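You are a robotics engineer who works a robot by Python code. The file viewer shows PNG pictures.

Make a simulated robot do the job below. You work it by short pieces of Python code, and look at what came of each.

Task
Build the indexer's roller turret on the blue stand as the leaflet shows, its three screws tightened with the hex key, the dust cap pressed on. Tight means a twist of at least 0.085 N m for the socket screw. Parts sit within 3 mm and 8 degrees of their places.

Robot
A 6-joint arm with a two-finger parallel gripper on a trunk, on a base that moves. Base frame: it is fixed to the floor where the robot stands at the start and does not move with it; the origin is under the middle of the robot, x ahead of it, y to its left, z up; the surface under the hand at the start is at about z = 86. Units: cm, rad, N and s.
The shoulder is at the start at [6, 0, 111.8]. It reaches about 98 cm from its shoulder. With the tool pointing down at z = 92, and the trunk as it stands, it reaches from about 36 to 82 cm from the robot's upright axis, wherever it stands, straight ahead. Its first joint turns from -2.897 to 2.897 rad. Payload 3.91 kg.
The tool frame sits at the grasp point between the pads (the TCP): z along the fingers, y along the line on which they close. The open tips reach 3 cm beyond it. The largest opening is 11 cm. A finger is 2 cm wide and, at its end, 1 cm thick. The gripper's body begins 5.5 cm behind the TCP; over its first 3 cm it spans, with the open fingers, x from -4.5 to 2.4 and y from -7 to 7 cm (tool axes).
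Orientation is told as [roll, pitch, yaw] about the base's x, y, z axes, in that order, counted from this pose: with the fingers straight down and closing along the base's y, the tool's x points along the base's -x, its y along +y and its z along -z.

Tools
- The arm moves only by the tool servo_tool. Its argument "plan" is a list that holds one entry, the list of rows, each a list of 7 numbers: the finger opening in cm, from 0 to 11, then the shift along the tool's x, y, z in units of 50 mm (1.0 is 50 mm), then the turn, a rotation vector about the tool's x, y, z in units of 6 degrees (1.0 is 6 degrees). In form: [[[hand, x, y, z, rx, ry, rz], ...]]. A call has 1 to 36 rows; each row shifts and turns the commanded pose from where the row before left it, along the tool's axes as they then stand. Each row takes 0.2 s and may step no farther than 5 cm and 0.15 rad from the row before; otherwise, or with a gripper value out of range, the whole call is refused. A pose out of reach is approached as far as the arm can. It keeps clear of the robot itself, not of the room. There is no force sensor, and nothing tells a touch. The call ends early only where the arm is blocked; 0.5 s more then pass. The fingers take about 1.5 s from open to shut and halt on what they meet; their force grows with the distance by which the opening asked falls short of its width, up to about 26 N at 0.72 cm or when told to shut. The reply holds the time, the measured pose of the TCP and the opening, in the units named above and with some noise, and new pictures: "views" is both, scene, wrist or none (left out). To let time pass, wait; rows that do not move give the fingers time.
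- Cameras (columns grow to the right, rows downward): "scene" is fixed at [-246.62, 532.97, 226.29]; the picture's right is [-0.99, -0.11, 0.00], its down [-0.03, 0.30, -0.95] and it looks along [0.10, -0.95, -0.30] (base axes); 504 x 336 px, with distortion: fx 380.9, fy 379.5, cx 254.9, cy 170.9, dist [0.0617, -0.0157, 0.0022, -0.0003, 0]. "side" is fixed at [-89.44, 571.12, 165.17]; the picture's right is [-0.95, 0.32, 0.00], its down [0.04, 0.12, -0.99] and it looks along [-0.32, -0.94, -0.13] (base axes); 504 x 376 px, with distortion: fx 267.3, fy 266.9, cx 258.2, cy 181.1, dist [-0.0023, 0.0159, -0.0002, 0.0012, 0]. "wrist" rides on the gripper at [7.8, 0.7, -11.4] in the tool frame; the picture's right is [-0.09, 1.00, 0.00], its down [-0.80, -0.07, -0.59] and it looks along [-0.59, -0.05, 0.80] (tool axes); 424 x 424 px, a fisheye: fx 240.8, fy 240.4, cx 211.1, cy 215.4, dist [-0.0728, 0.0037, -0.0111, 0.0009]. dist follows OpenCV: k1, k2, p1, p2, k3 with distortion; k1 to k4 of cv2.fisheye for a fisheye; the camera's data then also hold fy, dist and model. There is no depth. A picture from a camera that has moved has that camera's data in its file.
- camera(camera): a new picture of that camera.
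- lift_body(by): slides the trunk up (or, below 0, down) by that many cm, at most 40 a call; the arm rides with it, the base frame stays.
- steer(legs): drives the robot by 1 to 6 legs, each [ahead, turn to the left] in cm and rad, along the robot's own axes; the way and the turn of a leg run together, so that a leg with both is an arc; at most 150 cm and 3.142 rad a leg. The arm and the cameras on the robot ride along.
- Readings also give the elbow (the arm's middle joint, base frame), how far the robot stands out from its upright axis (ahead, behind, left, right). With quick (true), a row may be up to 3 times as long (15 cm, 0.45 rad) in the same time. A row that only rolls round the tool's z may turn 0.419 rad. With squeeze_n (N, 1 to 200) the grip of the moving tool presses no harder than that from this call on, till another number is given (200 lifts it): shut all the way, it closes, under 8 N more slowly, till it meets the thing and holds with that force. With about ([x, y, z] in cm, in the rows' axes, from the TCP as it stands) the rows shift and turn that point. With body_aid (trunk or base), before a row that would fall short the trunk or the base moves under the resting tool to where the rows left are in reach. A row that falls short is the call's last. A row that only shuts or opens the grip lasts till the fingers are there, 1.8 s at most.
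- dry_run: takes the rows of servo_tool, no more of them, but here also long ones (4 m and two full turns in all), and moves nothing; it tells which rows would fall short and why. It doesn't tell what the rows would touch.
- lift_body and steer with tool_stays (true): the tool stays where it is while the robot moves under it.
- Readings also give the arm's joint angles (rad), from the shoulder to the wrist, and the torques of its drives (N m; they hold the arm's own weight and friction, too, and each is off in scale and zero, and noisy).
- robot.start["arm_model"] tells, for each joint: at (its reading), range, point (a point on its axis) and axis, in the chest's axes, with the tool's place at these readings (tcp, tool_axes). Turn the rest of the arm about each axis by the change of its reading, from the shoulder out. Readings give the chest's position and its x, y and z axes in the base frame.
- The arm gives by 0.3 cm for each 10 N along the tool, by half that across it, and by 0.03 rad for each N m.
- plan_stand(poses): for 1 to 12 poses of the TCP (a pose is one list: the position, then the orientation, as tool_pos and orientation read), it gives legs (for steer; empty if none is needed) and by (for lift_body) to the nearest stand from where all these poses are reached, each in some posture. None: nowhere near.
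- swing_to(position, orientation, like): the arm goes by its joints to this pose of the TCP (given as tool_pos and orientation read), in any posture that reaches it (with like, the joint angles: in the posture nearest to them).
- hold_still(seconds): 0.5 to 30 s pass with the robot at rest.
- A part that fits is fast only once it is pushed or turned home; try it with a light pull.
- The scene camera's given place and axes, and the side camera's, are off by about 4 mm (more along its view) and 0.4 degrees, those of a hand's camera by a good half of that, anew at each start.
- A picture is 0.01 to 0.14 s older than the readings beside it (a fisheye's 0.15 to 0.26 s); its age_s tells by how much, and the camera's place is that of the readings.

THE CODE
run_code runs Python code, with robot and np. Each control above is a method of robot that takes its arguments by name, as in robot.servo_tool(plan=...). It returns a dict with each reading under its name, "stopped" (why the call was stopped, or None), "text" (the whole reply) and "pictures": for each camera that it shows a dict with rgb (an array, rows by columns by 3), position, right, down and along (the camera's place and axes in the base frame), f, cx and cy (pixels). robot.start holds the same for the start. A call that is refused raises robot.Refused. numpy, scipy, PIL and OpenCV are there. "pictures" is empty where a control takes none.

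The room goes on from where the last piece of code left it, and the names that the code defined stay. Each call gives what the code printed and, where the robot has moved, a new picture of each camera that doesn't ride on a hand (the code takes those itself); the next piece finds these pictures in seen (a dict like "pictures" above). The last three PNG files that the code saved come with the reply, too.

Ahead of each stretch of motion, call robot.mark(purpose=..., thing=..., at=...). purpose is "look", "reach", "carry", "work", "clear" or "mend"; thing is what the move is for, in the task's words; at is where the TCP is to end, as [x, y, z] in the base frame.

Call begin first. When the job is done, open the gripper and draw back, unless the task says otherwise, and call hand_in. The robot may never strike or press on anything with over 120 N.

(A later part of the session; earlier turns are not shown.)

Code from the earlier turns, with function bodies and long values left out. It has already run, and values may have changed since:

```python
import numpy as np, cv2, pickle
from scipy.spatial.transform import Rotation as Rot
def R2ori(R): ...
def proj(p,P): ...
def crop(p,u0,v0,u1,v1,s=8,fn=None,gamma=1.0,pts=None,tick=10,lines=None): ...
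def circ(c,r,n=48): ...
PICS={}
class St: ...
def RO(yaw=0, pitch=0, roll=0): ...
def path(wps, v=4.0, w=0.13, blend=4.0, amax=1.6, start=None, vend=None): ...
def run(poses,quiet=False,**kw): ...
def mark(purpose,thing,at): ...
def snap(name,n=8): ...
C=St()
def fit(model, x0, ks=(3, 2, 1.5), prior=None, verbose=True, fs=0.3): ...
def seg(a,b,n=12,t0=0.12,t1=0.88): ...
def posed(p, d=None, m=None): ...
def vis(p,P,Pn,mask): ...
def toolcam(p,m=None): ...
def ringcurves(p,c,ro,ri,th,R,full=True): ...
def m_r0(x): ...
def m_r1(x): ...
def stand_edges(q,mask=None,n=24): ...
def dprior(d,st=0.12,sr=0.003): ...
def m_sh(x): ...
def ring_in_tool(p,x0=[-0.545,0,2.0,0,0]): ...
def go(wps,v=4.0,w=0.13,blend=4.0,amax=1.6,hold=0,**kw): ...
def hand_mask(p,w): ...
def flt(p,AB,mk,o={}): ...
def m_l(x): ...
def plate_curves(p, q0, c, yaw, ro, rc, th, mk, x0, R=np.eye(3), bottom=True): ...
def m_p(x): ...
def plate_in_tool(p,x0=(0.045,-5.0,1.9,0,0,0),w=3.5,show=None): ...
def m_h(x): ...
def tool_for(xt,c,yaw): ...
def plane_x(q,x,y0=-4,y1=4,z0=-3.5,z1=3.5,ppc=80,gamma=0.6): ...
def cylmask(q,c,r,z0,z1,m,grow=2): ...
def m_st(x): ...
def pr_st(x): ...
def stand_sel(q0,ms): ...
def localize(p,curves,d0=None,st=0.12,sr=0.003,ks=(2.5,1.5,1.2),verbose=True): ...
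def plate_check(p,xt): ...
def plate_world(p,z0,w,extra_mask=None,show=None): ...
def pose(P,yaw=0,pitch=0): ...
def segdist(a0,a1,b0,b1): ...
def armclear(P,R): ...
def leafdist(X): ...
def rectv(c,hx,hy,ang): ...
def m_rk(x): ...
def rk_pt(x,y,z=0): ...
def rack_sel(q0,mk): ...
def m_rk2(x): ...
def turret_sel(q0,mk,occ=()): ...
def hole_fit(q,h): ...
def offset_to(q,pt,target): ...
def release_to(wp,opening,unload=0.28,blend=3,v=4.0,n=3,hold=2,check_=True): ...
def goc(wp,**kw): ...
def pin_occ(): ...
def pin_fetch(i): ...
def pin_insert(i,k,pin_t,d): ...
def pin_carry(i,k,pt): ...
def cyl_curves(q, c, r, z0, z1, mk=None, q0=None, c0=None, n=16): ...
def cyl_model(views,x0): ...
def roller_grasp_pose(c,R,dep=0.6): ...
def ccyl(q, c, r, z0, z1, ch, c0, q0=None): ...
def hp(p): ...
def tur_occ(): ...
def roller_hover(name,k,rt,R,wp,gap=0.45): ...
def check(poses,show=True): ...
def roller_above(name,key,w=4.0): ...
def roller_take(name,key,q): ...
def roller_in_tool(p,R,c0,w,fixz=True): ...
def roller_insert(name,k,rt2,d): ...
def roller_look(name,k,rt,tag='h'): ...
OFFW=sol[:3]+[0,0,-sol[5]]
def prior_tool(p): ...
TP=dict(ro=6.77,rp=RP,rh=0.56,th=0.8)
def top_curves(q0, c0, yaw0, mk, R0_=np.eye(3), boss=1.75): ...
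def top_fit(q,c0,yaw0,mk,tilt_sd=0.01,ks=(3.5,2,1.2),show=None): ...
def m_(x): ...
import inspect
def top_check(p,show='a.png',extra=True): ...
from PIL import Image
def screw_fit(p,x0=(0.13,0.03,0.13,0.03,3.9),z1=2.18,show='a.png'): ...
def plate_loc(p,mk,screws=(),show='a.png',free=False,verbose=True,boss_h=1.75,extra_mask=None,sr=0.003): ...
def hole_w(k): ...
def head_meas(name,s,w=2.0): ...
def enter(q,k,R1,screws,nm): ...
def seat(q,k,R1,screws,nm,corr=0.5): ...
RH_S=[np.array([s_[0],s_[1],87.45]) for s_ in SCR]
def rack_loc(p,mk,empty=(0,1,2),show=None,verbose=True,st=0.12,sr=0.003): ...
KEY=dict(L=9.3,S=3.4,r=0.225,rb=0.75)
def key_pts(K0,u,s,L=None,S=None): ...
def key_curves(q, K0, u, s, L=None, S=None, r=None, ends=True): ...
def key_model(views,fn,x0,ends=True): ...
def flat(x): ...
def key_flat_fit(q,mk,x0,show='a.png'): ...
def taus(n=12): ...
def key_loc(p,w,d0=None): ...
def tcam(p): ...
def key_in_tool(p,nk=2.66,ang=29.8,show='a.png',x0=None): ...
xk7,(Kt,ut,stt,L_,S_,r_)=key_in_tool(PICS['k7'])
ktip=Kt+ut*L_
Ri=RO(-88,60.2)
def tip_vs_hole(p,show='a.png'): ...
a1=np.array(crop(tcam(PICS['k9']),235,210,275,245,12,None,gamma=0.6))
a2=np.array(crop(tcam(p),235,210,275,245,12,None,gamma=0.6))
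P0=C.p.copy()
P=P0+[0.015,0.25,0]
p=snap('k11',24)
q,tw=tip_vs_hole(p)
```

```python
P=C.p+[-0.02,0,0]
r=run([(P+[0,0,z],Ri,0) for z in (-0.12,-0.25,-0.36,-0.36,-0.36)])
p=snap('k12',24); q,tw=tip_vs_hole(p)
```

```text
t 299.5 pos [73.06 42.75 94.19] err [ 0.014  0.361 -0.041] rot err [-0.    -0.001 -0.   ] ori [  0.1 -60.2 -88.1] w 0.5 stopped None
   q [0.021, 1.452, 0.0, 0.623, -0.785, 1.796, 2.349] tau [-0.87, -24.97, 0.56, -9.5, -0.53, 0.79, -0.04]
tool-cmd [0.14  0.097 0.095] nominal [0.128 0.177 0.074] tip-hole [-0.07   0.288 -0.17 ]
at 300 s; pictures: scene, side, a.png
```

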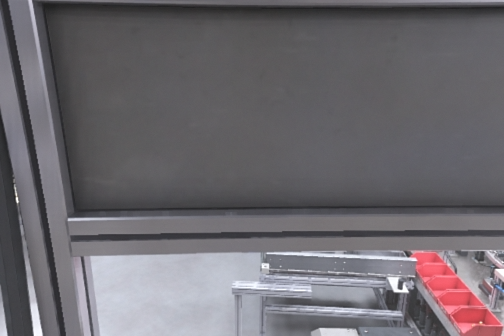

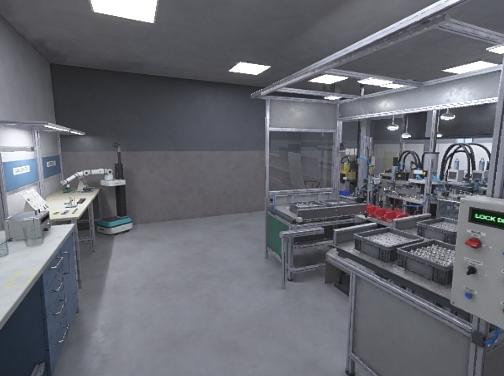

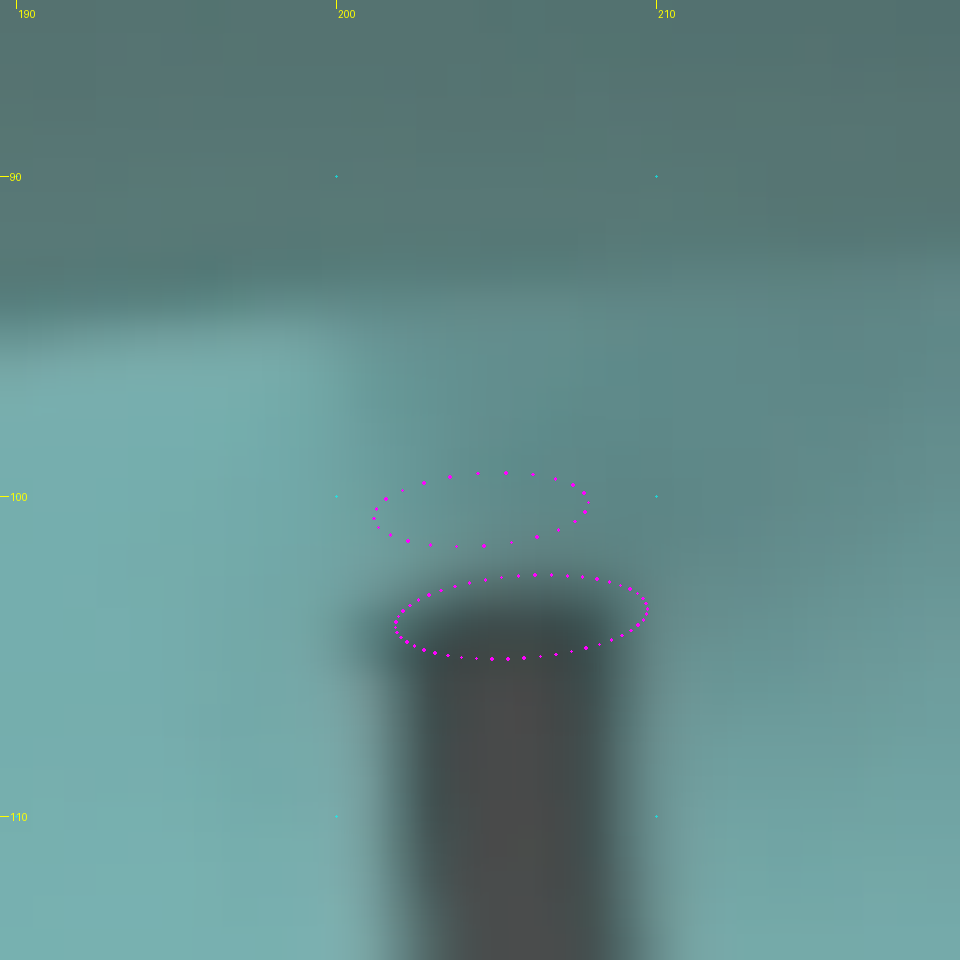

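```python
P=C.p.copy()
r=run([(P+[0,0,z],Ri,0) for z in (-0.2,-0.38,-0.5,-0.52,-0.52,-0.52)])
p=snap('k13',24); q,tw=tip_vs_hole(p,None); crop(q,170,95,290,245,7,'a.png',gamma=0.6)
```

```text
t 300.8 pos [73.15 42.58 93.84] err [0.104 0.191 0.129] rot err [-0. -0. -0.] ori [  0.  -60.2 -88. ] w 0.5 stopped None
   q [0.023, 1.464, 0.0, 0.607, -0.785, 1.798, 2.347] tau [-0.99, -24.48, 0.5, -9.92, -0.64, 0.85, -0.05]
tool-cmd [0.181 0.032 0.154] nominal [0.142 0.155 0.136] tip-hole [-0.024  0.215 -0.627]
at 301 s; pictures: scene, side, a.png
```

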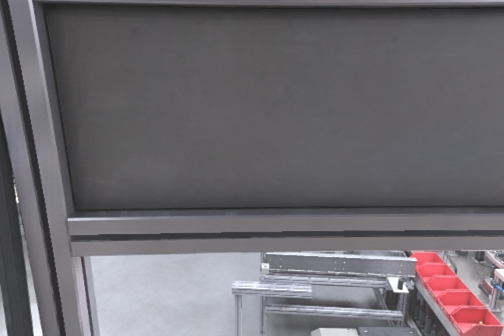

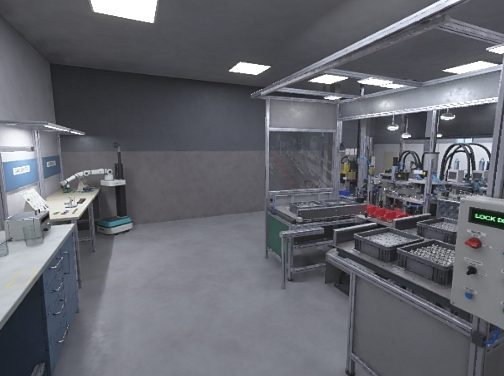

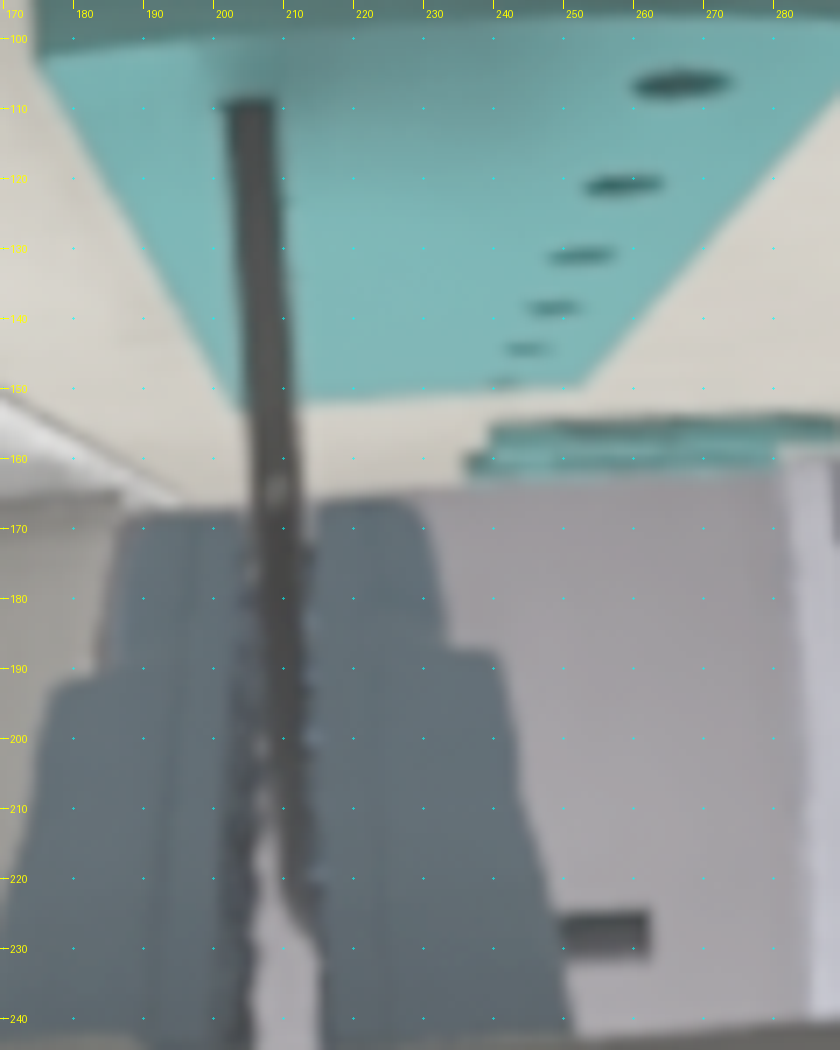

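```python
KEYSTAND=dict(P=C.p.copy(),R=Ri.copy())
mark('clear','hex key',C.p)
P=C.p.copy()
r=run([(P,Ri,g) for g in (0.9,1.3,1.7,2.1,2.1,2.1)])
p=snap('k14',16); q,tw=tip_vs_hole(p,None); crop(q,170,95,290,245,7,'a.png',gamma=0.6)
```

```text
t 302.4 pos [73.06 42.71 93.78] err [0.014 0.321 0.069] rot err [-0.002  0.     0.001] ori [ -0.1 -60.3 -87.9] w 2.07 stopped None
   q [0.023, 1.466, 0.0, 0.606, -0.785, 1.798, 2.346] tau [-1.27, -24.73, 0.4, -9.55, -0.52, 0.87, -0.09]
tool-cmd [0.199 0.018 0.066] nominal [0.128 0.168 0.08 ] tip-hole [-0.023  0.19  -0.711]
at 302 s; pictures: scene, side, a.png
```

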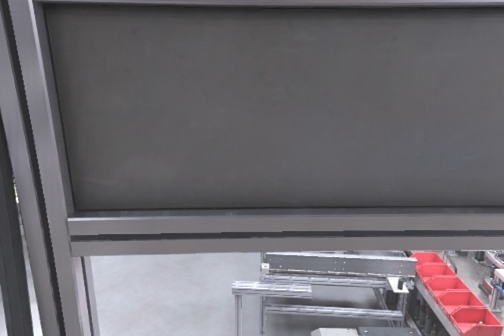

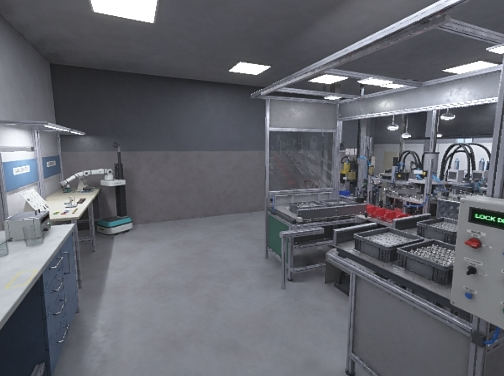

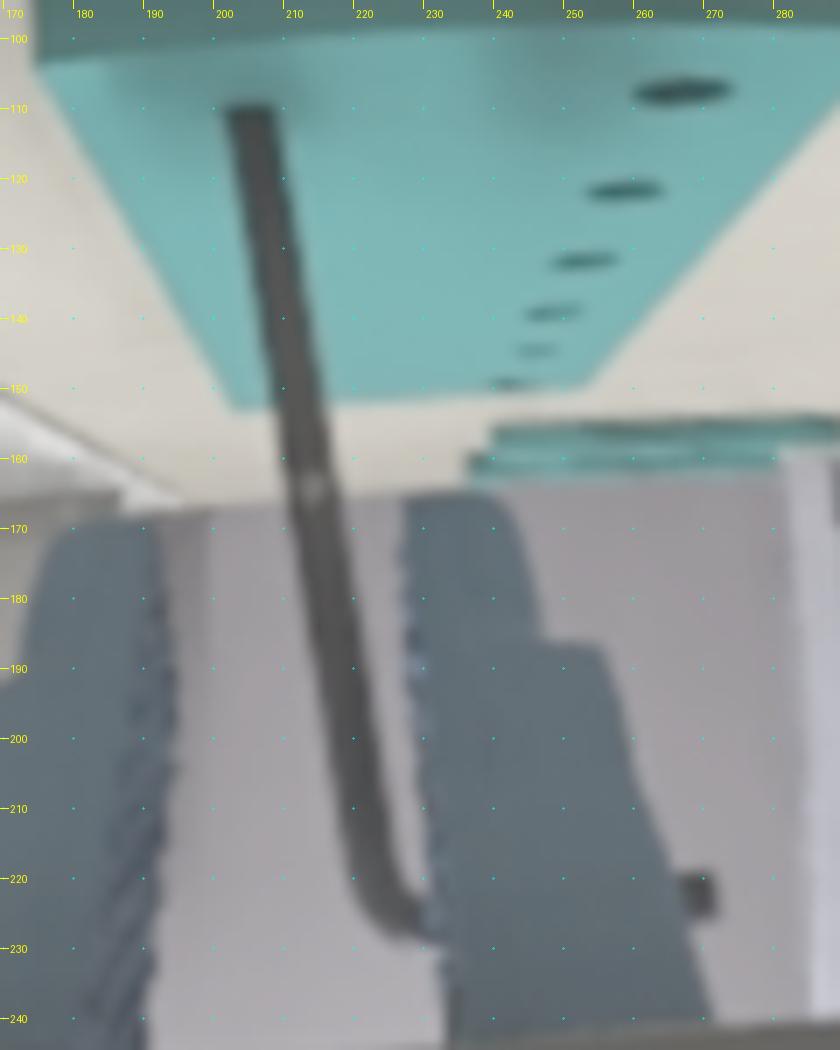

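```python
KEY.update(L=9.28,S=3.34,r=0.25,rb=0.78)
def stood(x):
    # x: point where the axis crosses the rack top (x,y), lean toward +x, +y (deg), azimuth of short arm, length above the rack top, S, r
    up=np.array([np.tan(np.radians(x[2])),np.tan(np.radians(x[3])),1.0]); up/=np.linalg.norm(up)
    K=np.array([x[0],x[1],87.45])+up*x[5]; s=np.array([np.cos(np.radians(x[4])),np.sin(np.radians(x[4])),0]); s-=up*(s@up); s/=np.linalg.norm(s)
    return K,-up,s,x[5]-0.1,x[6],x[7]
def bend_curves(q,K,u,s,r,n=8):
    rb=KEY['rb']; cc=K+rb*(u+s); out=[]
    ts=np.linspace(0.1,np.pi/2-0.1,n)
    P=np.array([cc-rb*(s*np.cos(t)+u*np.sin(t)) for t in ts]); T=np.array([s*np.sin(t)-u*np.cos(t) for t in ts])
    E=np.cross(T,P-q['position']); E/=np.linalg.norm(E,axis=1)[:,None]
    return [(P+sg*r*E,P+sg*r*E+0.02*T) for sg in (-1,1)]
def kcurves(q,K,u,s,L,S,r):
    cv=key_curves(q,K,u,s,L,S,r); return cv[:4]+[cv[5]]+bend_curves(q,K,u,s,r)
def stood_fit(views,x0,sd,show=None,use=None):
    x0=np.array(x0,float)
    sel=[[vis(q,A,B,mk)&(use is None or i in use[j]) for i,(A,B) in enumerate(kcurves(q,*stood(x0)))] for j,(q,mk) in enumerate(views)]
    def m(x):
        out=[]
        for (q,mk),s_ in zip(views,sel): out+=[(q,A[ok],B[ok],dict(thr=4)) for (A,B),ok in zip(kcurves(q,*stood(x)),s_) if ok.any()]
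        return out
    x=fit(m,x0,ks=(4,2.5,1.5,1.2),prior=lambda x:0.3*(x-x0)/np.array(sd))
    return x,m
q14=q; mk14=hand_mask(PICS['k14'],2.1)
xs0=np.array([73.36,39.52,4.3,0,2,8.55,3.34,0.25]); sd_=[.05,.03,5,3,10,.05,.03,.02]
xst,m=stood_fit([(q14,mk14)],xs0,sd_)
crop(q14,170,95,290,245,7,'a.png',gamma=0.6,pts=np.concatenate([c[0] for c in kcurves(q14,*stood(xst))]))
def finger_gap(poses,pts):
    mn=9
    for P,R,g in poses:
        X=(pts-np.array(P)-OFFW)@R
        for sg in (-1,1):
            lo=np.array([-1.3,g/2,-5.5]); hi=np.array([1.1,g/2+1.5,2.95]); Y=X*[1,sg,1]
            mn=min(mn,np.linalg.norm(np.maximum(0,np.maximum(lo-Y,Y-hi)),axis=1).min())
        lo=np.array([-4.5,-7,-12]); hi=np.array([2.4,7,-5.5]); mn=min(mn,np.linalg.norm(np.maximum(0,np.maximum(lo-X,X-hi)),axis=1).min())
    return mn-0.25
def grip2(x,zc=-1.0):
    K,u,s,*_=stood(x); R=np.column_stack([-s,np.cross(u,-s),u]); return K-R@np.array([0,0,zc]),R
P2,R2=grip2(xst); print(P2,np.degrees(R2ori(R2)))
Ph=P2-OFFW-R2[:,2]*5.3
wp=[(C.p+[0.2,2.6,1.0],RO(-87,58),2.6),(Ph+[0,3.0,0.4],RO(-30,18),2.6),(Ph,R2,2.6)]
ps=path(wp,v=3,w=0.13,blend=2,amax=1.0); check(ps); kp_=key_pts(*stood(xst)[:3]); print(len(ps),[round(finger_gap([p_],kp_),1) for p_ in ps])
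```

```text
fit [73.322 39.519  4.817 -2.094  1.361  8.52   3.34   0.263] med|r| 0.103 n 66 sd [0.008 0.03  0.106 2.462 9.929 0.071 0.03  0.005]
[73.953 39.245 94.939] [2.215 4.759 1.545]
{'fore': 12.03, 'wrist': 12.81, 'body': 10.4, 'cam': 10.09, 'fing': 17.67, 'wall': 11.91, 'limit': 0.19, 'reach': -0.0, 'table': 4.52, 'dq': 0.22, 'q5min': 0.73} [0.32 0.91 0.   1.3  0.08 1.   0.32]
18 [np.float64(0.9), np.float64(2.2), np.float64(2.3), np.float64(1.9), np.float64(1.5), np.float64(1.2), np.float64(1.0), np.float64(1.0), np.float64(1.1), np.float64(1.4), np.float64(1.7), np.float64(1.7), np.float64(1.5), np.float64(1.4), np.float64(1.4), np.float64(1.5), np.float64(1.6), np.float64(1.6)]
at 302 s; pictures: a.png
```

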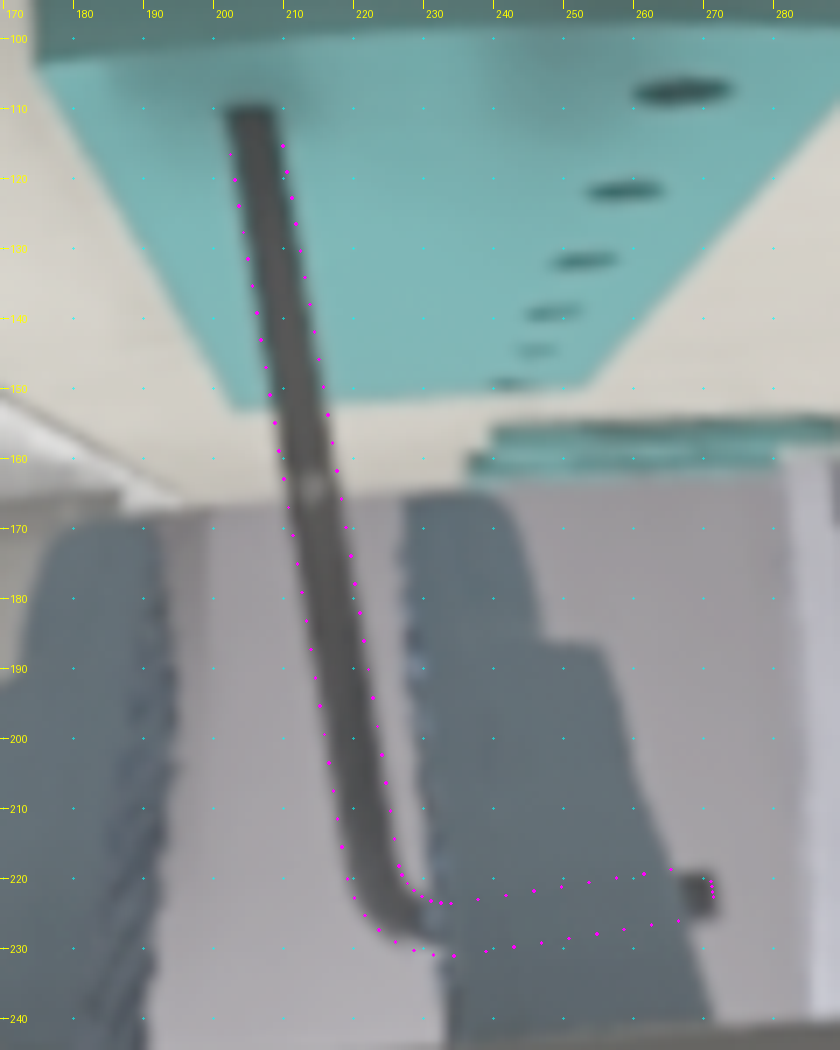

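```python
x1=xst.copy(); x1[3]=-0.5; x1[4]=2.0; x1[5]=8.45
P2,R2=grip2(x1); Ph=P2-np.array([0.06,0.1,0.03])-R2[:,2]*5.2
wp=[(C.p+[0.2,2.8,1.2],RO(-87,58),2.6),(Ph+[0,3.4,0.7],RO(-30,18),2.6),(Ph,R2,2.6)]
ps=path(wp,v=3,w=0.125,blend=2,amax=1.0); kp_=key_pts(*stood(x1)[:3]); print(len(ps),[round(float(finger_gap([p_],kp_)),1) for p_ in ps])
mark('reach','hex key',P2)
r=goc(wp,v=3,w=0.125,blend=2,amax=1.0,hold=3)
p=snap('k15',24); mk15=hand_mask(p,2.6); q15=rack_loc(p,mk15,empty=(1,2),show=None); print(q15['tp']-C.p,np.degrees(Rot.from_matrix(q15['tR']@C.R.T).as_rotvec()))
crop(q15,160,110,270,240,8,'a.png',gamma=0.6,pts=key_pts(*stood(x1)[:3]))
```

```text
19 [0.8, 2.0, 2.5, 2.0, 1.7, 1.5, 1.3, 1.3, 1.4, 1.6, 1.8, 2.0, 1.9, 1.7, 1.5, 1.4, 1.4, 1.5, 1.6]
{'fore': 12.28, 'wrist': 13.42, 'body': 10.96, 'cam': 10.71, 'fing': 18.02, 'wall': 11.91, 'limit': 0.18, 'reach': -0.0, 'table': 4.52, 'dq': 0.21, 'q5min': 0.75} [0.31 0.92 0.   1.28 0.05 1.02 0.34]
t 306.9 pos [ 74.35  39.49 100.03] err [0.026 0.181 0.005] rot err [-0.003 -0.005  0.001] ori [0.5 4.5 2.1] w 2.59 stopped None
   q [0.304, 0.923, 0.0, 1.274, 0.044, 1.014, 0.349] tau [-1.02, -21.51, 0.69, -9.41, -0.01, 0.2, -0.06]
fit [-0.008 -0.049 -0.041  0.001 -0.001  0.004] med|r| 0.173 n 171 sd [0.036 0.026 0.041 0.002 0.003 0.001]
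[0.123 0.086 0.019] [-0.035 -0.258  0.293]
at 307 s; pictures: scene, side, a.png
```

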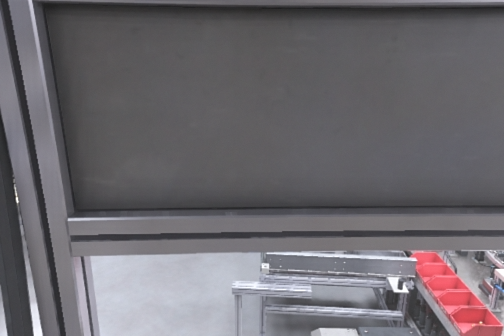

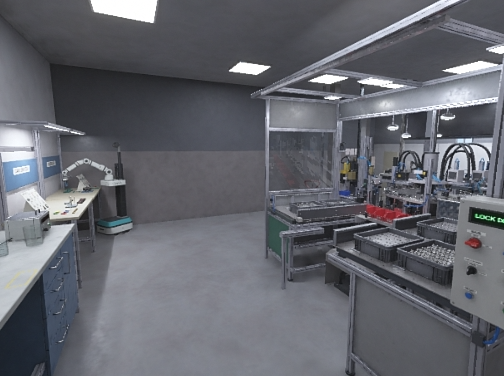

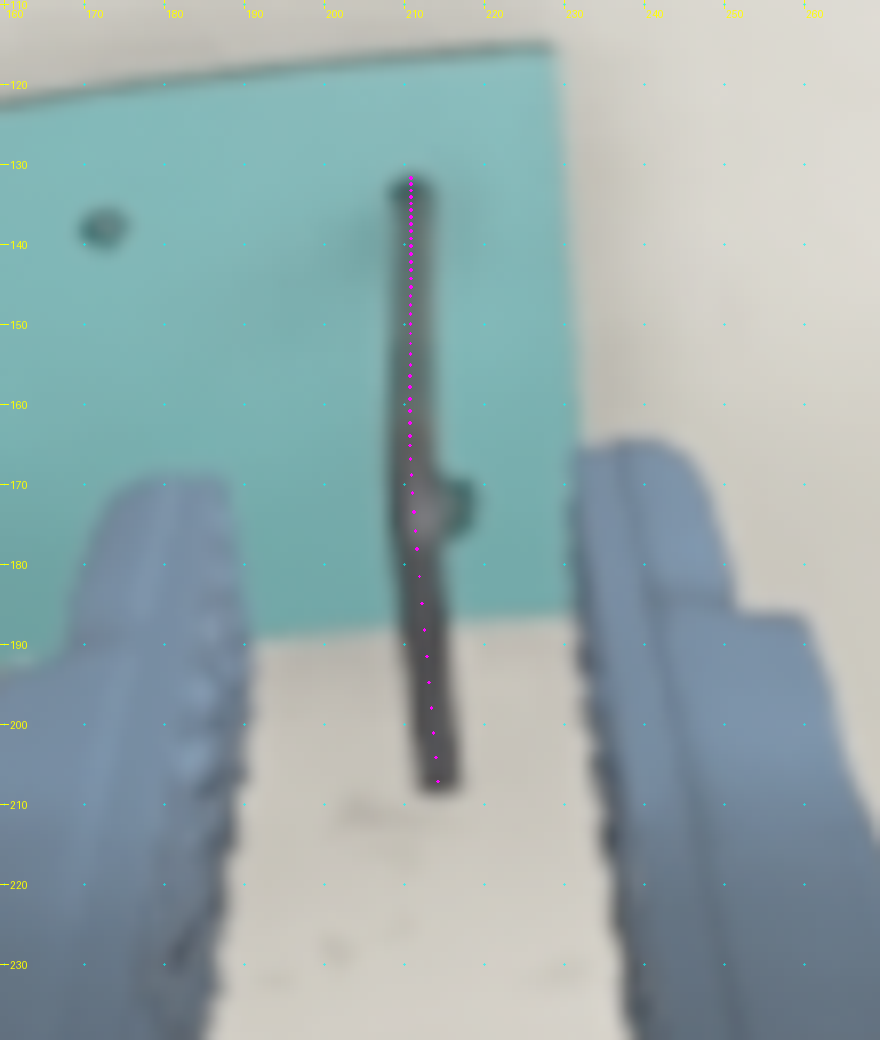

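```python
def kc2(q,K,u,s,L,S,r,side=True):
    cv=key_curves(q,K,u,s,L,S,r)
    return cv[:4]+[cv[5]]+(bend_curves(q,K,u,s,r) if side else [])
x0=x1.copy()
mk14b=hand_mask(PICS['k14'],2.35)
tc_=toolcam(PICS['k14']); 
def m(x):
    st=stood(x); out=[]
    cv=kc2(q14,*st[:5],x[7])
    out+=[(q14,cv[i][0],cv[i][1],dict(thr=4)) for i in (0,1)]+[(q14,cv[i][0][:5],cv[i][1][:5],dict(thr=4)) for i in (5,6)]
    K,u,s=st[:3]; e=np.cross(s,K-q14['position']); e/=np.linalg.norm(e)
    out+=[(q14,*seg(K+s*3.08+sg*x[7]*e,K+s*3.18+sg*x[7]*e,4,0,1),dict(thr=4)) for sg in (-1,1)]+[(q14,*cv[4],dict(thr=4))]
    cv=kc2(q15,*st[:5],x[8],side=False)
    out+=[(q15,cv[i][0][4:],cv[i][1][4:],dict(thr=4)) for i in (0,1)]+[(q15,cv[i][0][2:],cv[i][1][2:],dict(thr=4)) for i in (2,3)]+[(q15,*cv[4],dict(thr=4))]
    return out
x0=np.r_[x0,0.25]
xst=fit(m,x0,ks=(3,2,1.2),prior=lambda x:0.3*(x-x0)/np.array([.05,.05,5,3,10,.3,.1,.03,.03]))
cs_=m(xst)
a1=np.array(crop(q14,190,100,285,240,6,None,gamma=0.6,pts=np.concatenate([c[1] for c in cs_ if c[0] is q14]))); a2=np.array(crop(q15,180,100,250,240,6,None,gamma=0.6,pts=np.concatenate([c[1] for c in cs_ if c[0] is q15])))
Image.fromarray(np.hstack([a1,a2])).save('a.png')
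K,u,s,*_=stood(xst); print('corner in tool',q15['tR'].T@(K-q15['tp']),'u',q15['tR'].T@u,'s',q15['tR'].T@s)
```

```text
fit [73.32  39.563  4.814 -0.88   2.478  8.507  3.321  0.259  0.235] med|r| 0.095 n 143 sd [0.007 0.013 0.089 0.164 0.359 0.01  0.012 0.003 0.004]
corner in tool [0.084 0.009 4.138] u [0.004 0.008 1.   ] s [-1.     0.004  0.004]
at 307 s; pictures: a.png
```

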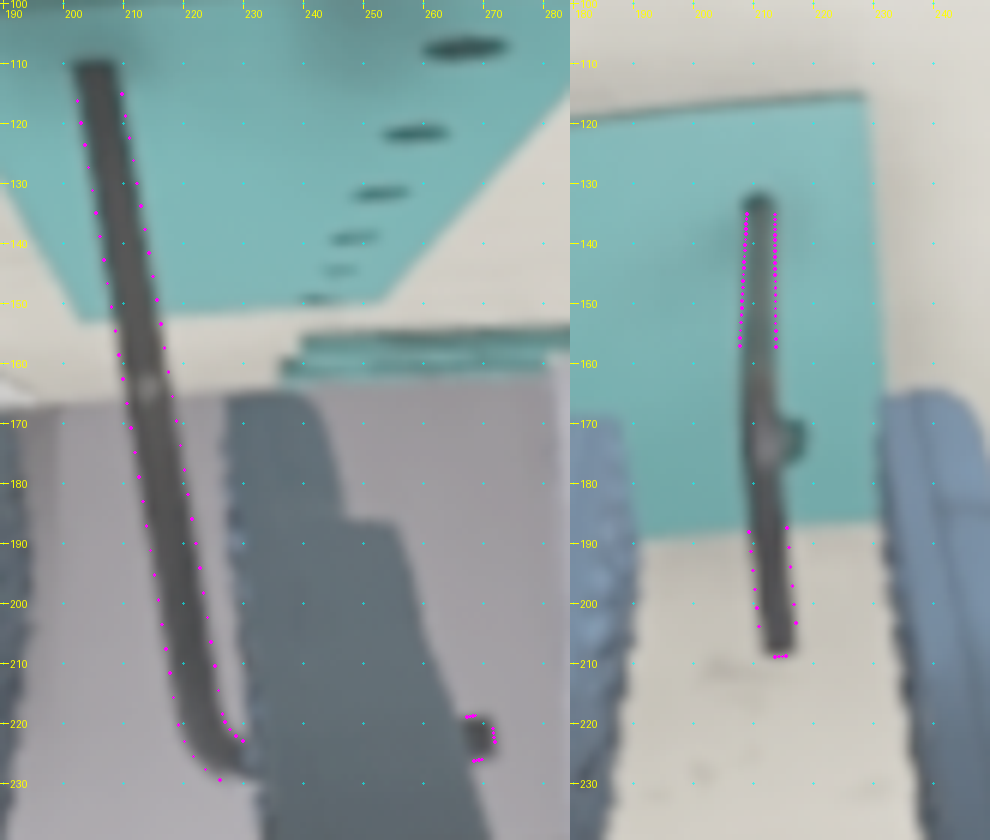

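```python
P2,R2t=grip2(xst,-1.0)
dR=R2t@q15['tR'].T; print(np.degrees(Rot.from_matrix(dR).as_rotvec()))
R2=dR@C.R; P=P2-(q15['tp']-C.p); print(P,np.degrees(R2ori(R2)))
r=go([(P-R2[:,2]*3.0,R2,1.9),(P,R2,1.3)],v=1.8,blend=1,amax=0.7,hold=2)
p=snap('k16',24); mk16=hand_mask(p,1.3); q16=rack_loc(p,mk16,empty=(1,2),show=None); print(q16['tp']-C.p,np.degrees(Rot.from_matrix(q16['tR']@C.R.T).as_rotvec()))
print('corner in tool',q16['tR'].T@(K-q16['tp']),'u',q16['tR'].T@u,'s',q16['tR'].T@s,'tip',q16['tR'].T@(K+9.28*u-q16['tp']))
crop(q16,170,125,250,250,9,'a.png',gamma=0.6,pts=np.r_[key_pts(K,u,s),circ(RH_S[0],0.29)[::3]])
```

```text
[0.454 0.25  0.185]
[73.827 39.362 94.911] [1.135 5.029 2.28 ]
t 308.6 pos [73.94 39.63 94.88] err [ 0.113  0.268 -0.031] rot err [-0.003  0.     0.001] ori [1.  5.  2.3] w 1.27 stopped None
   q [0.302, 0.993, 0.0, 1.29, 0.059, 0.935, 0.335] tau [-1.48, -21.71, 0.54, -9.1, 0.06, 0.3, 0.01]
fit [-0.103 -0.086 -0.03   0.    -0.001  0.002] med|r| 0.171 n 152 sd [0.026 0.013 0.034 0.002 0.003 0.001]
[0.064 0.073 0.029] [-0.082 -0.091  0.081]
corner in tool [-0.056  0.011 -0.995] u [-0.003  0.     1.   ] s [-1.     0.004 -0.003] tip [-0.084  0.015  8.285]
at 309 s; pictures: scene, side, a.png
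```

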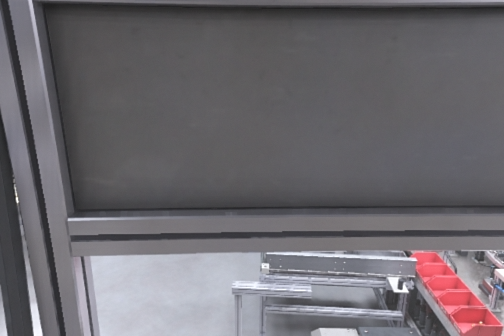

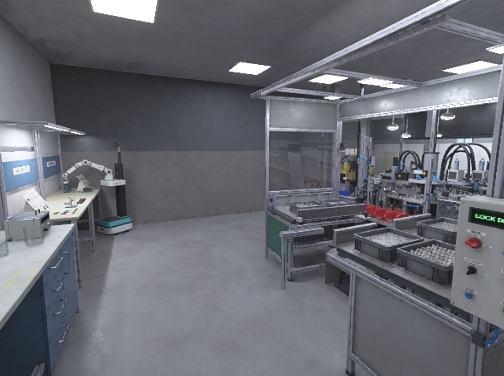

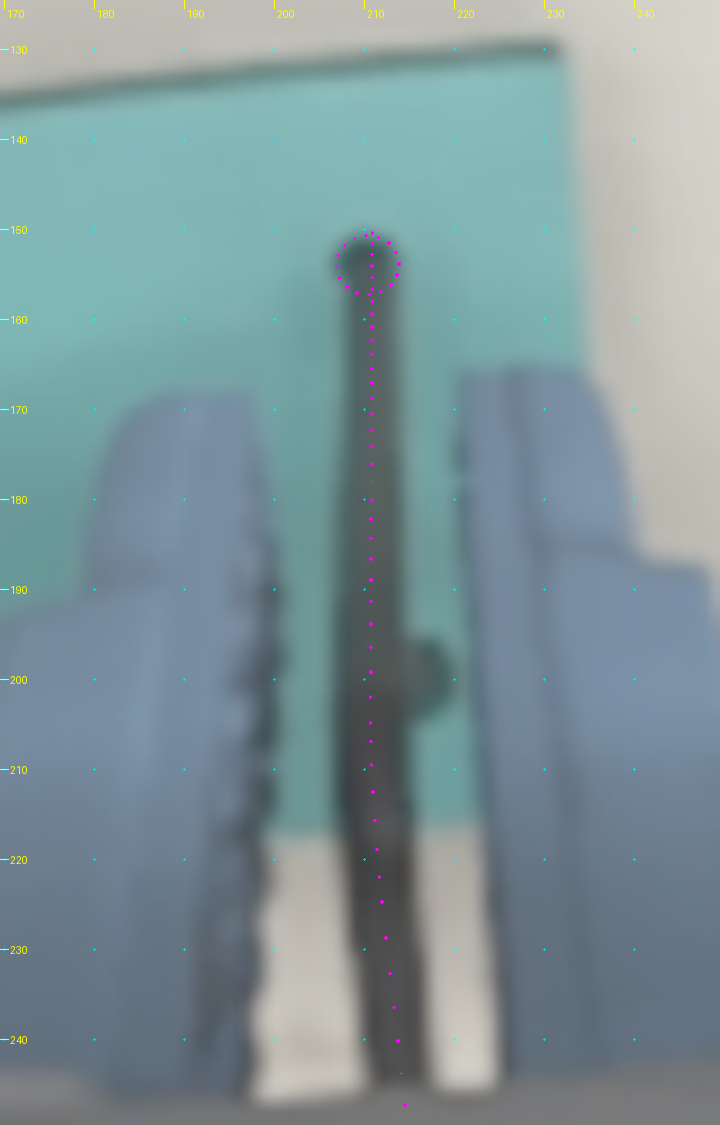

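```python
P=C.p+C.R@np.array([-0.07,0.012,0])
r=run([(P,R2,1.0),(P,R2,0.9)]+[(P,R2,0)]*4)
p=snap('k17',24); q17=rack_loc(p,hand_mask(p,0.45),empty=(1,2),show=None); print(q17['tp']-C.p)
print('corner in tool',q17['tR'].T@(K-q17['tp']),'tip',q17['tR'].T@(K+9.28*u-q17['tp']))
KEYSTAND2=dict(P=C.p.copy(),R=R2.copy())
assert 0.3<C.r['gripper_width']<0.6
mark('carry','hex key',hole_w(0)+[0,0,9.0])
P=C.p.copy()
r=run([(P-R2[:,2]*z,R2,0) for z in (0.3,0.8,1.4,1.9,2.1,2.1,2.1)])
p=snap('k18',24); tc=tcam(p)
a1=np.array(crop(tcam(PICS['k17']),185,135,235,245,10,None,gamma=0.6)); a2=np.array(crop(tc,185,135,235,245,10,None,gamma=0.6,pts=circ([0,0,8.28],0.23)[::2]))
Image.fromarray(np.hstack([a1,a2])).save('a.png')
```

```text
t 310.2 pos [73.97 39.67 94.88] err [ 0.074  0.294 -0.025] rot err [-0.003  0.002  0.001] ori [1.  5.2 2.3] w 0.44 stopped None
   q [0.302, 0.995, 0.0, 1.286, 0.059, 0.939, 0.337] tau [-1.03, -22.6, 0.58, -9.07, 0.03, 0.18, -0.02]
fit [-0.092 -0.057 -0.044 -0.    -0.     0.001] med|r| 0.13 n 152 sd [0.023 0.012 0.031 0.001 0.002 0.001]
[0.054 0.113 0.018]
corner in tool [ 0.007 -0.042 -1.008] tip [-0.039 -0.03   8.272]
t 311.7 pos [74.09 39.58 97.04] err [0.008 0.238 0.044] rot err [-0.004  0.002  0.002] ori [0.9 5.2 2.3] w 0.44 stopped None
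   q [0.304, 0.965, 0.0, 1.279, 0.058, 0.972, 0.339] tau [-0.89, -22.52, 0.34, -9.74, 0.12, 0.32, 0.0]
at 312 s; pictures: scene, side, a.png
```

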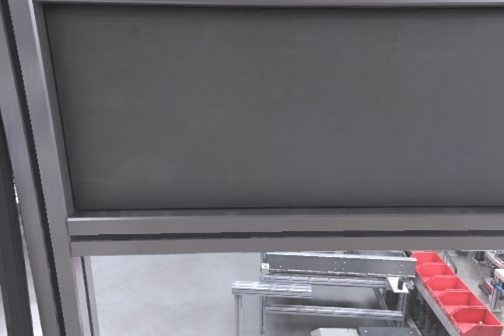

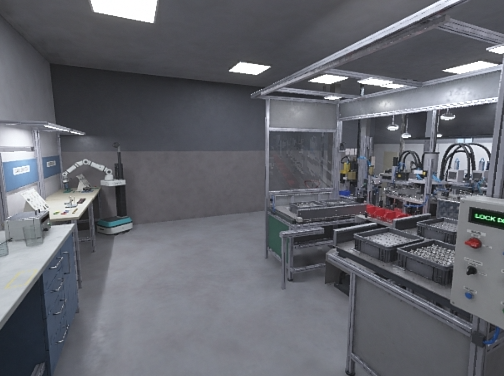

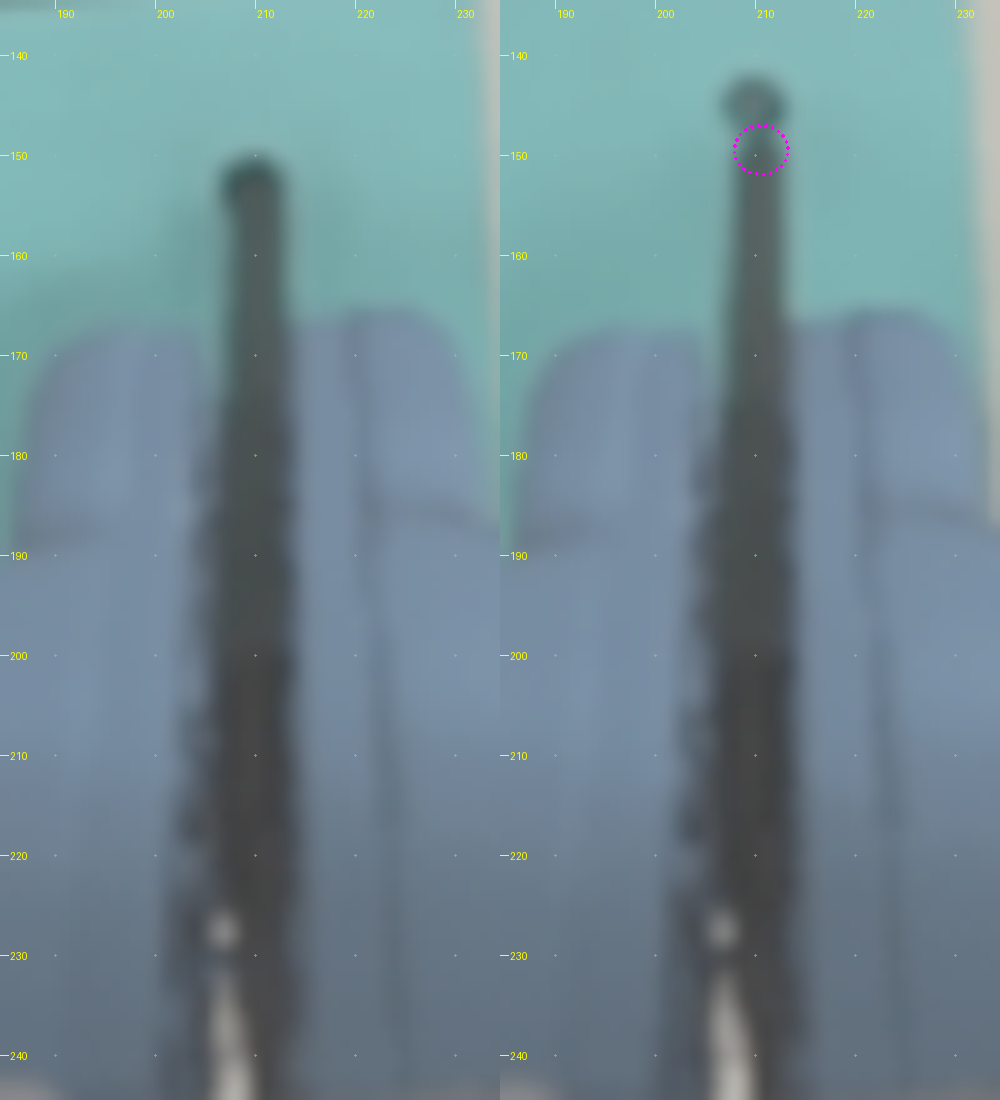

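```python
KT=np.array([-0.03,-0.02,8.27])
H=hole_w(0); Y0=195.0
Rst=RO(Y0,0); tgt=np.r_[H[:2],95.3]-Rst@KT-np.array([0.14,0.13,0.05]); print(tgt)
wp=[((73.5,41.0,100.5),RO(15,-3),0),((66,43.0,104),RO(75,0),0),((56,43.0,105),RO(135,0),0),(tgt+[0.8,0.3,1.2],RO(190,0),0),(tgt,Rst,0)]
ps=path(wp,v=3.0,w=0.145,blend=2.5,amax=1.0); check(ps); print(len(ps))
print(np.array([np.r_[p_[0]+p_[1]@KT,np.degrees(R2ori(p_[1])[2])] for p_ in ps]).round(1))
for k in range(3):
    Pk_=np.r_[hole_w(k)[:2],94.0]-[0,0,-8.27]
    print(k,end=' '); check(ps+[(Pk_,RO(y,0),0) for y in np.linspace(Y0,-112,45)])
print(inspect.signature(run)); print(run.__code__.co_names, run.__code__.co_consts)
```

```text
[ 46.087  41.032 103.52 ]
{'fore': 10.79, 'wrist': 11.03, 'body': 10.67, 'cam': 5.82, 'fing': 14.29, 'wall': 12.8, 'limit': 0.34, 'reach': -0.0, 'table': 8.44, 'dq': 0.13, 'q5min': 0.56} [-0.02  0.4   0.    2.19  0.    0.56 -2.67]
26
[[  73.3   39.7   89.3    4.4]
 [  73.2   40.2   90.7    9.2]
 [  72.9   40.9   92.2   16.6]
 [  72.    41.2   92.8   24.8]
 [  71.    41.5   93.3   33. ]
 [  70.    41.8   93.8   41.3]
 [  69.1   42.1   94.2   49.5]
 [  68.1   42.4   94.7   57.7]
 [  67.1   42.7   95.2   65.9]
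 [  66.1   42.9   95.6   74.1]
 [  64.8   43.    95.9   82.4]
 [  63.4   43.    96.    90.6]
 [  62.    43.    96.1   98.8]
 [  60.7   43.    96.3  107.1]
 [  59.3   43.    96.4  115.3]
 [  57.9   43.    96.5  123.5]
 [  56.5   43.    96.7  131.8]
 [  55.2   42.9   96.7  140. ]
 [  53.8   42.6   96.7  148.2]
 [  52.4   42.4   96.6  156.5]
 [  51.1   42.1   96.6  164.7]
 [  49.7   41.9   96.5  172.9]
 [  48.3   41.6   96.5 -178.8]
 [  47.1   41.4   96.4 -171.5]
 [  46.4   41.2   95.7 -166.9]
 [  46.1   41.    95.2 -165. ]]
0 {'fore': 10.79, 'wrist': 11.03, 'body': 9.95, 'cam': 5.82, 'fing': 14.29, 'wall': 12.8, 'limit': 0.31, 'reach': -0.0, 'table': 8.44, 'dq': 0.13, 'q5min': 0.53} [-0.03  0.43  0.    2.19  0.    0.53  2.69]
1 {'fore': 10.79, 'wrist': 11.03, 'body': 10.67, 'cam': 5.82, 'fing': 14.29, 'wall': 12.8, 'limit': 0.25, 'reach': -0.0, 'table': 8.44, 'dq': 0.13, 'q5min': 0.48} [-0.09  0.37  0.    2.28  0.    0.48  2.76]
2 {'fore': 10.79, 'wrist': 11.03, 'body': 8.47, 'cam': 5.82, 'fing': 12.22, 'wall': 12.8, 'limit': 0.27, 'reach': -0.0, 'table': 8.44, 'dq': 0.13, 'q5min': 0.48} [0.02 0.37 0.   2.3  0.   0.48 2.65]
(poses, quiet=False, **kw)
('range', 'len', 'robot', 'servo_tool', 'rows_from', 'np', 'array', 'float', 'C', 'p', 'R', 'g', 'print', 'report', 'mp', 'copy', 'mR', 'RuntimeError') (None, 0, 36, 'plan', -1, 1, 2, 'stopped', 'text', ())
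at 312 s; pictures: none, as the robot has not moved
```

```python
Y0=205.0; Rst=RO(Y0,0); tgt=np.r_[H[:2],95.3]-Rst@KT-np.array([0.14,0.13,0.05])
wp=[((73.5,41.0,100.5),RO(15,-3),0),((66,43.0,104),RO(78,0),0),((56,43.0,105),RO(142,0),0),(tgt+[0.8,0.3,1.2],RO(200,0),0),(tgt,Rst,0)]
r=goc(wp,v=3.0,w=0.145,blend=2.5,amax=1.0,hold=3)
def key_mask(p):
    mk=hand_mask(p,0.3); tc=toolcam(p); t=np.zeros((424,424),np.uint8)
    cv2.fillConvexPoly(t,cv2.convexHull(proj(tc,np.r_[circ([0,0,8.3],0.36),circ([0,0,0],0.36)]).round().astype(np.int32)),1)
    return mk&(t==0)
p=snap('w1',24); q=plate_loc(p,key_mask(p),screws=(0,1,2),show='b.png'); tipw=q['tp']+q['tR']@KT; print(tipw,q['holes'][0]-tipw)
crop(q,185,125,235,175,20,'a.png',gamma=0.55,pts=np.r_[circ(q['holes'][0]+[0,0,1.0],0.44)[::2],circ(tipw,0.23)[::3]])
```

```text
{'fore': 10.8, 'wrist': 11.03, 'body': 10.05, 'cam': 5.89, 'fing': 14.36, 'wall': 12.8, 'limit': 0.16, 'reach': -0.0, 'table': 8.44, 'dq': 0.13, 'q5min': 0.56} [-0.03  0.4   0.    2.19  0.    0.56 -2.84]
t 317.8 pos [ 46.16  41.11 103.43] err [ 0.072  0.072 -0.09 ] rot err [-0.004  0.001 -0.002] ori [   0.2   -0.2 -155.1] w 0.44 stopped None
   q [-0.026, 0.403, 0.0, 2.176, -0.005, 0.565, -2.833] tau [-0.67, -13.52, 0.62, -7.57, 0.05, 0.27, 0.01]
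fit [ 0.054  0.01  -0.032 -0.002 -0.002 -0.001  6.777  0.567  0.29   0.004  0.029  0.    -0.009  0.   ] med|r| 0.103 n 143 sd [0.039 0.047 0.025 0.003 0.003 0.002 0.01  0.005 0.03  0.02  0.022 0.018 0.083 0.002]
tool [ 46.26   41.157 103.529] tool-cmd [0.171 0.118 0.009] ori [   0.27   -0.07 -155.19] plate [44.262 39.791 93.82 ] 36.11
[46.231 41.122 95.259] [-0.034  0.081 -1.439]
at 318 s; pictures: scene, side, b.png, a.png
```

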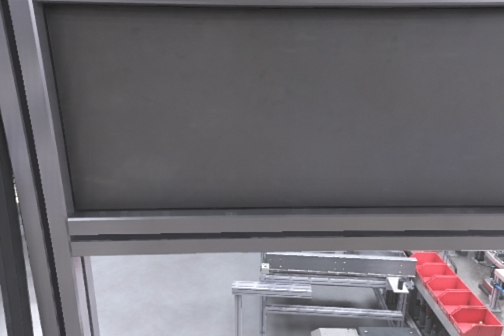

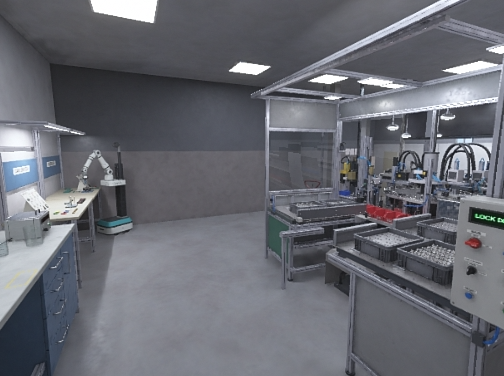

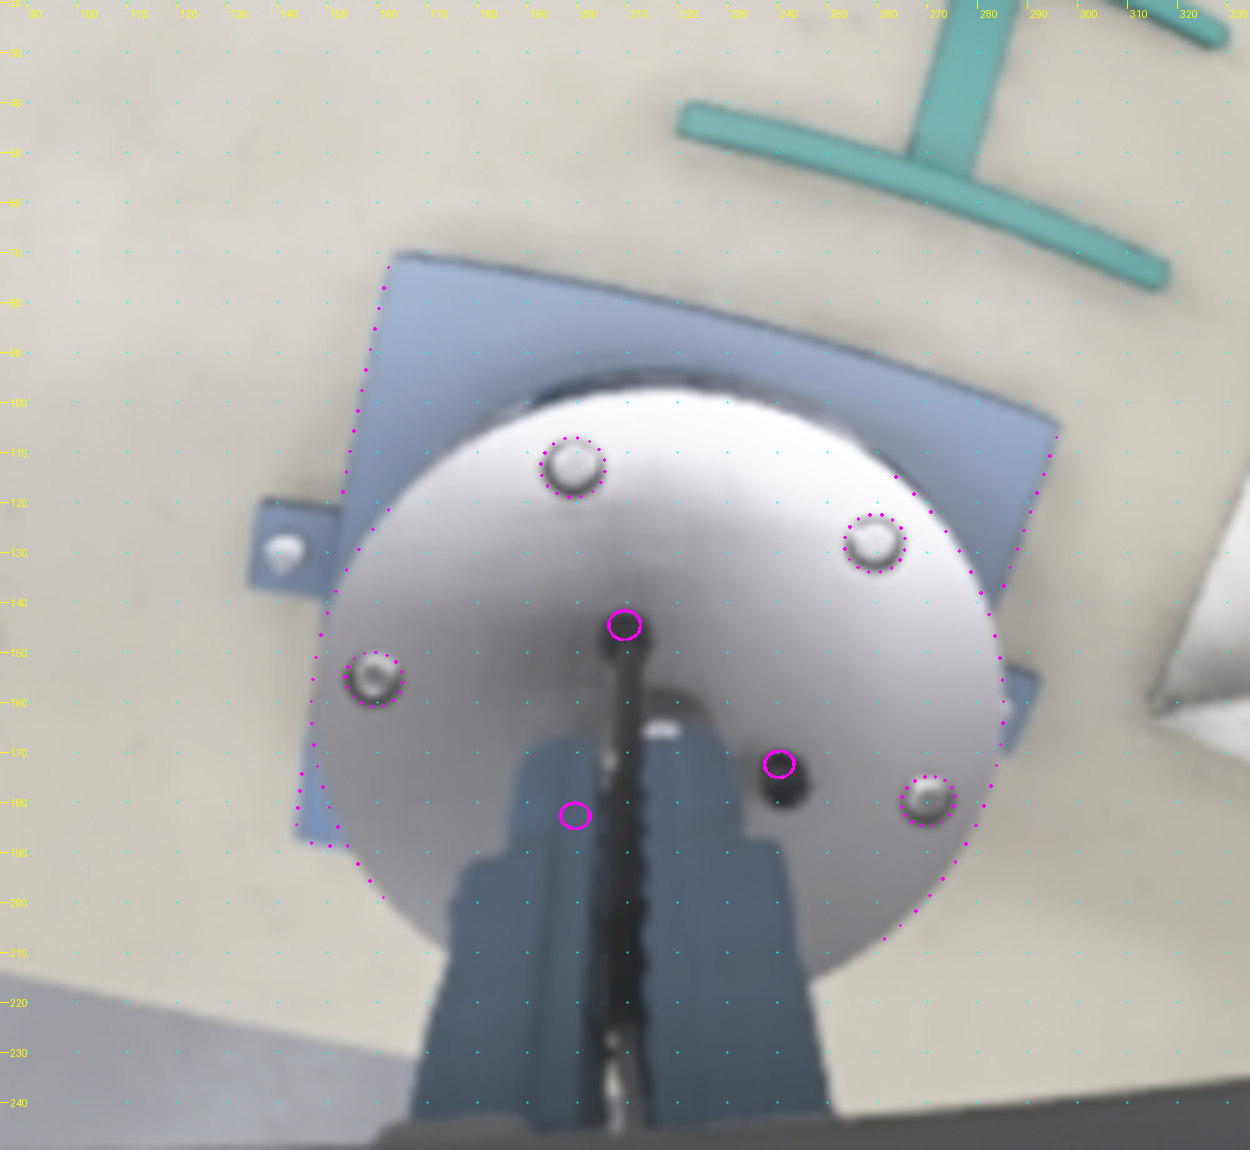

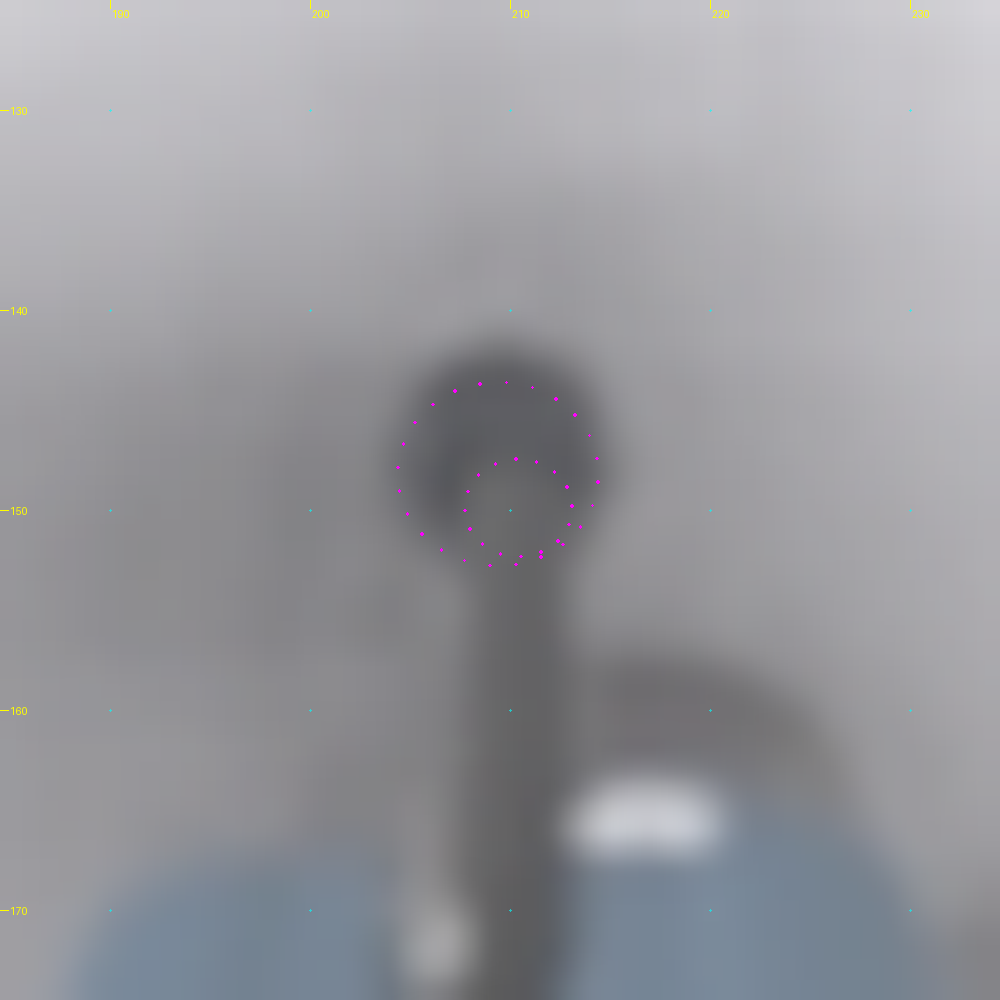

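```python
def wlook(name,k,show='a.png',n=16,hz=None):
    p=snap(name,n); q=plate_loc(p,key_mask(p),screws=(0,1,2),show=None,verbose=False)
    tw=q['tp']+q['tR']@KT; rel=tw-q['holes'][k]
    print(name,'tip-hole',rel.round(3),'tool-cmd',(q['tp']-C.p).round(3),'rot',np.degrees(Rot.from_matrix(q['tR']@C.R.T).as_rotvec()).round(2),'plate',(q['c']-TP['c']).round(3),'w',C.r['gripper_width'],'tau',C.r['joint torques'][1],C.r['joint torques'][3],C.r['joint torques'][6])
    if show: crop(q,190,130,230,175,20,show,gamma=0.55,pts=np.r_[circ(q['holes'][k]+[0,0,hz or 1.0],0.44)[::2],circ(tw,0.23)[::3]])
    q['rel']=rel; return q
mark('work','socket screw 1',np.r_[H[:2],102.4])
P=C.p+[-0.035,0.07,0]; dz=94.68-tipw[2]
r=run([(P+[0,0,dz*f],Rst,0) for f in (0.3,0.6,0.85,1,1,1)])
q=wlook('w2',0)
```

```text
t 319.1 pos [ 46.04  41.25 102.99] err [-0.013  0.142  0.049] rot err [-0.004  0.001 -0.004] ori [   0.2   -0.2 -155.2] w 0.44 stopped None
   q [-0.028, 0.414, 0.0, 2.18, -0.005, 0.553, -2.829] tau [-0.98, -12.89, -0.1, -6.79, 0.0, 0.15, -0.04]
w2 tip-hole [-0.035  0.02   0.969] tool-cmd [0.14  0.169 0.119] rot [-0.35  0.   -0.23] plate [0.001 0.037 0.001] w 0.44 tau -12.89 -6.79 -0.04
at 319 s; pictures: scene, side, a.png
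```

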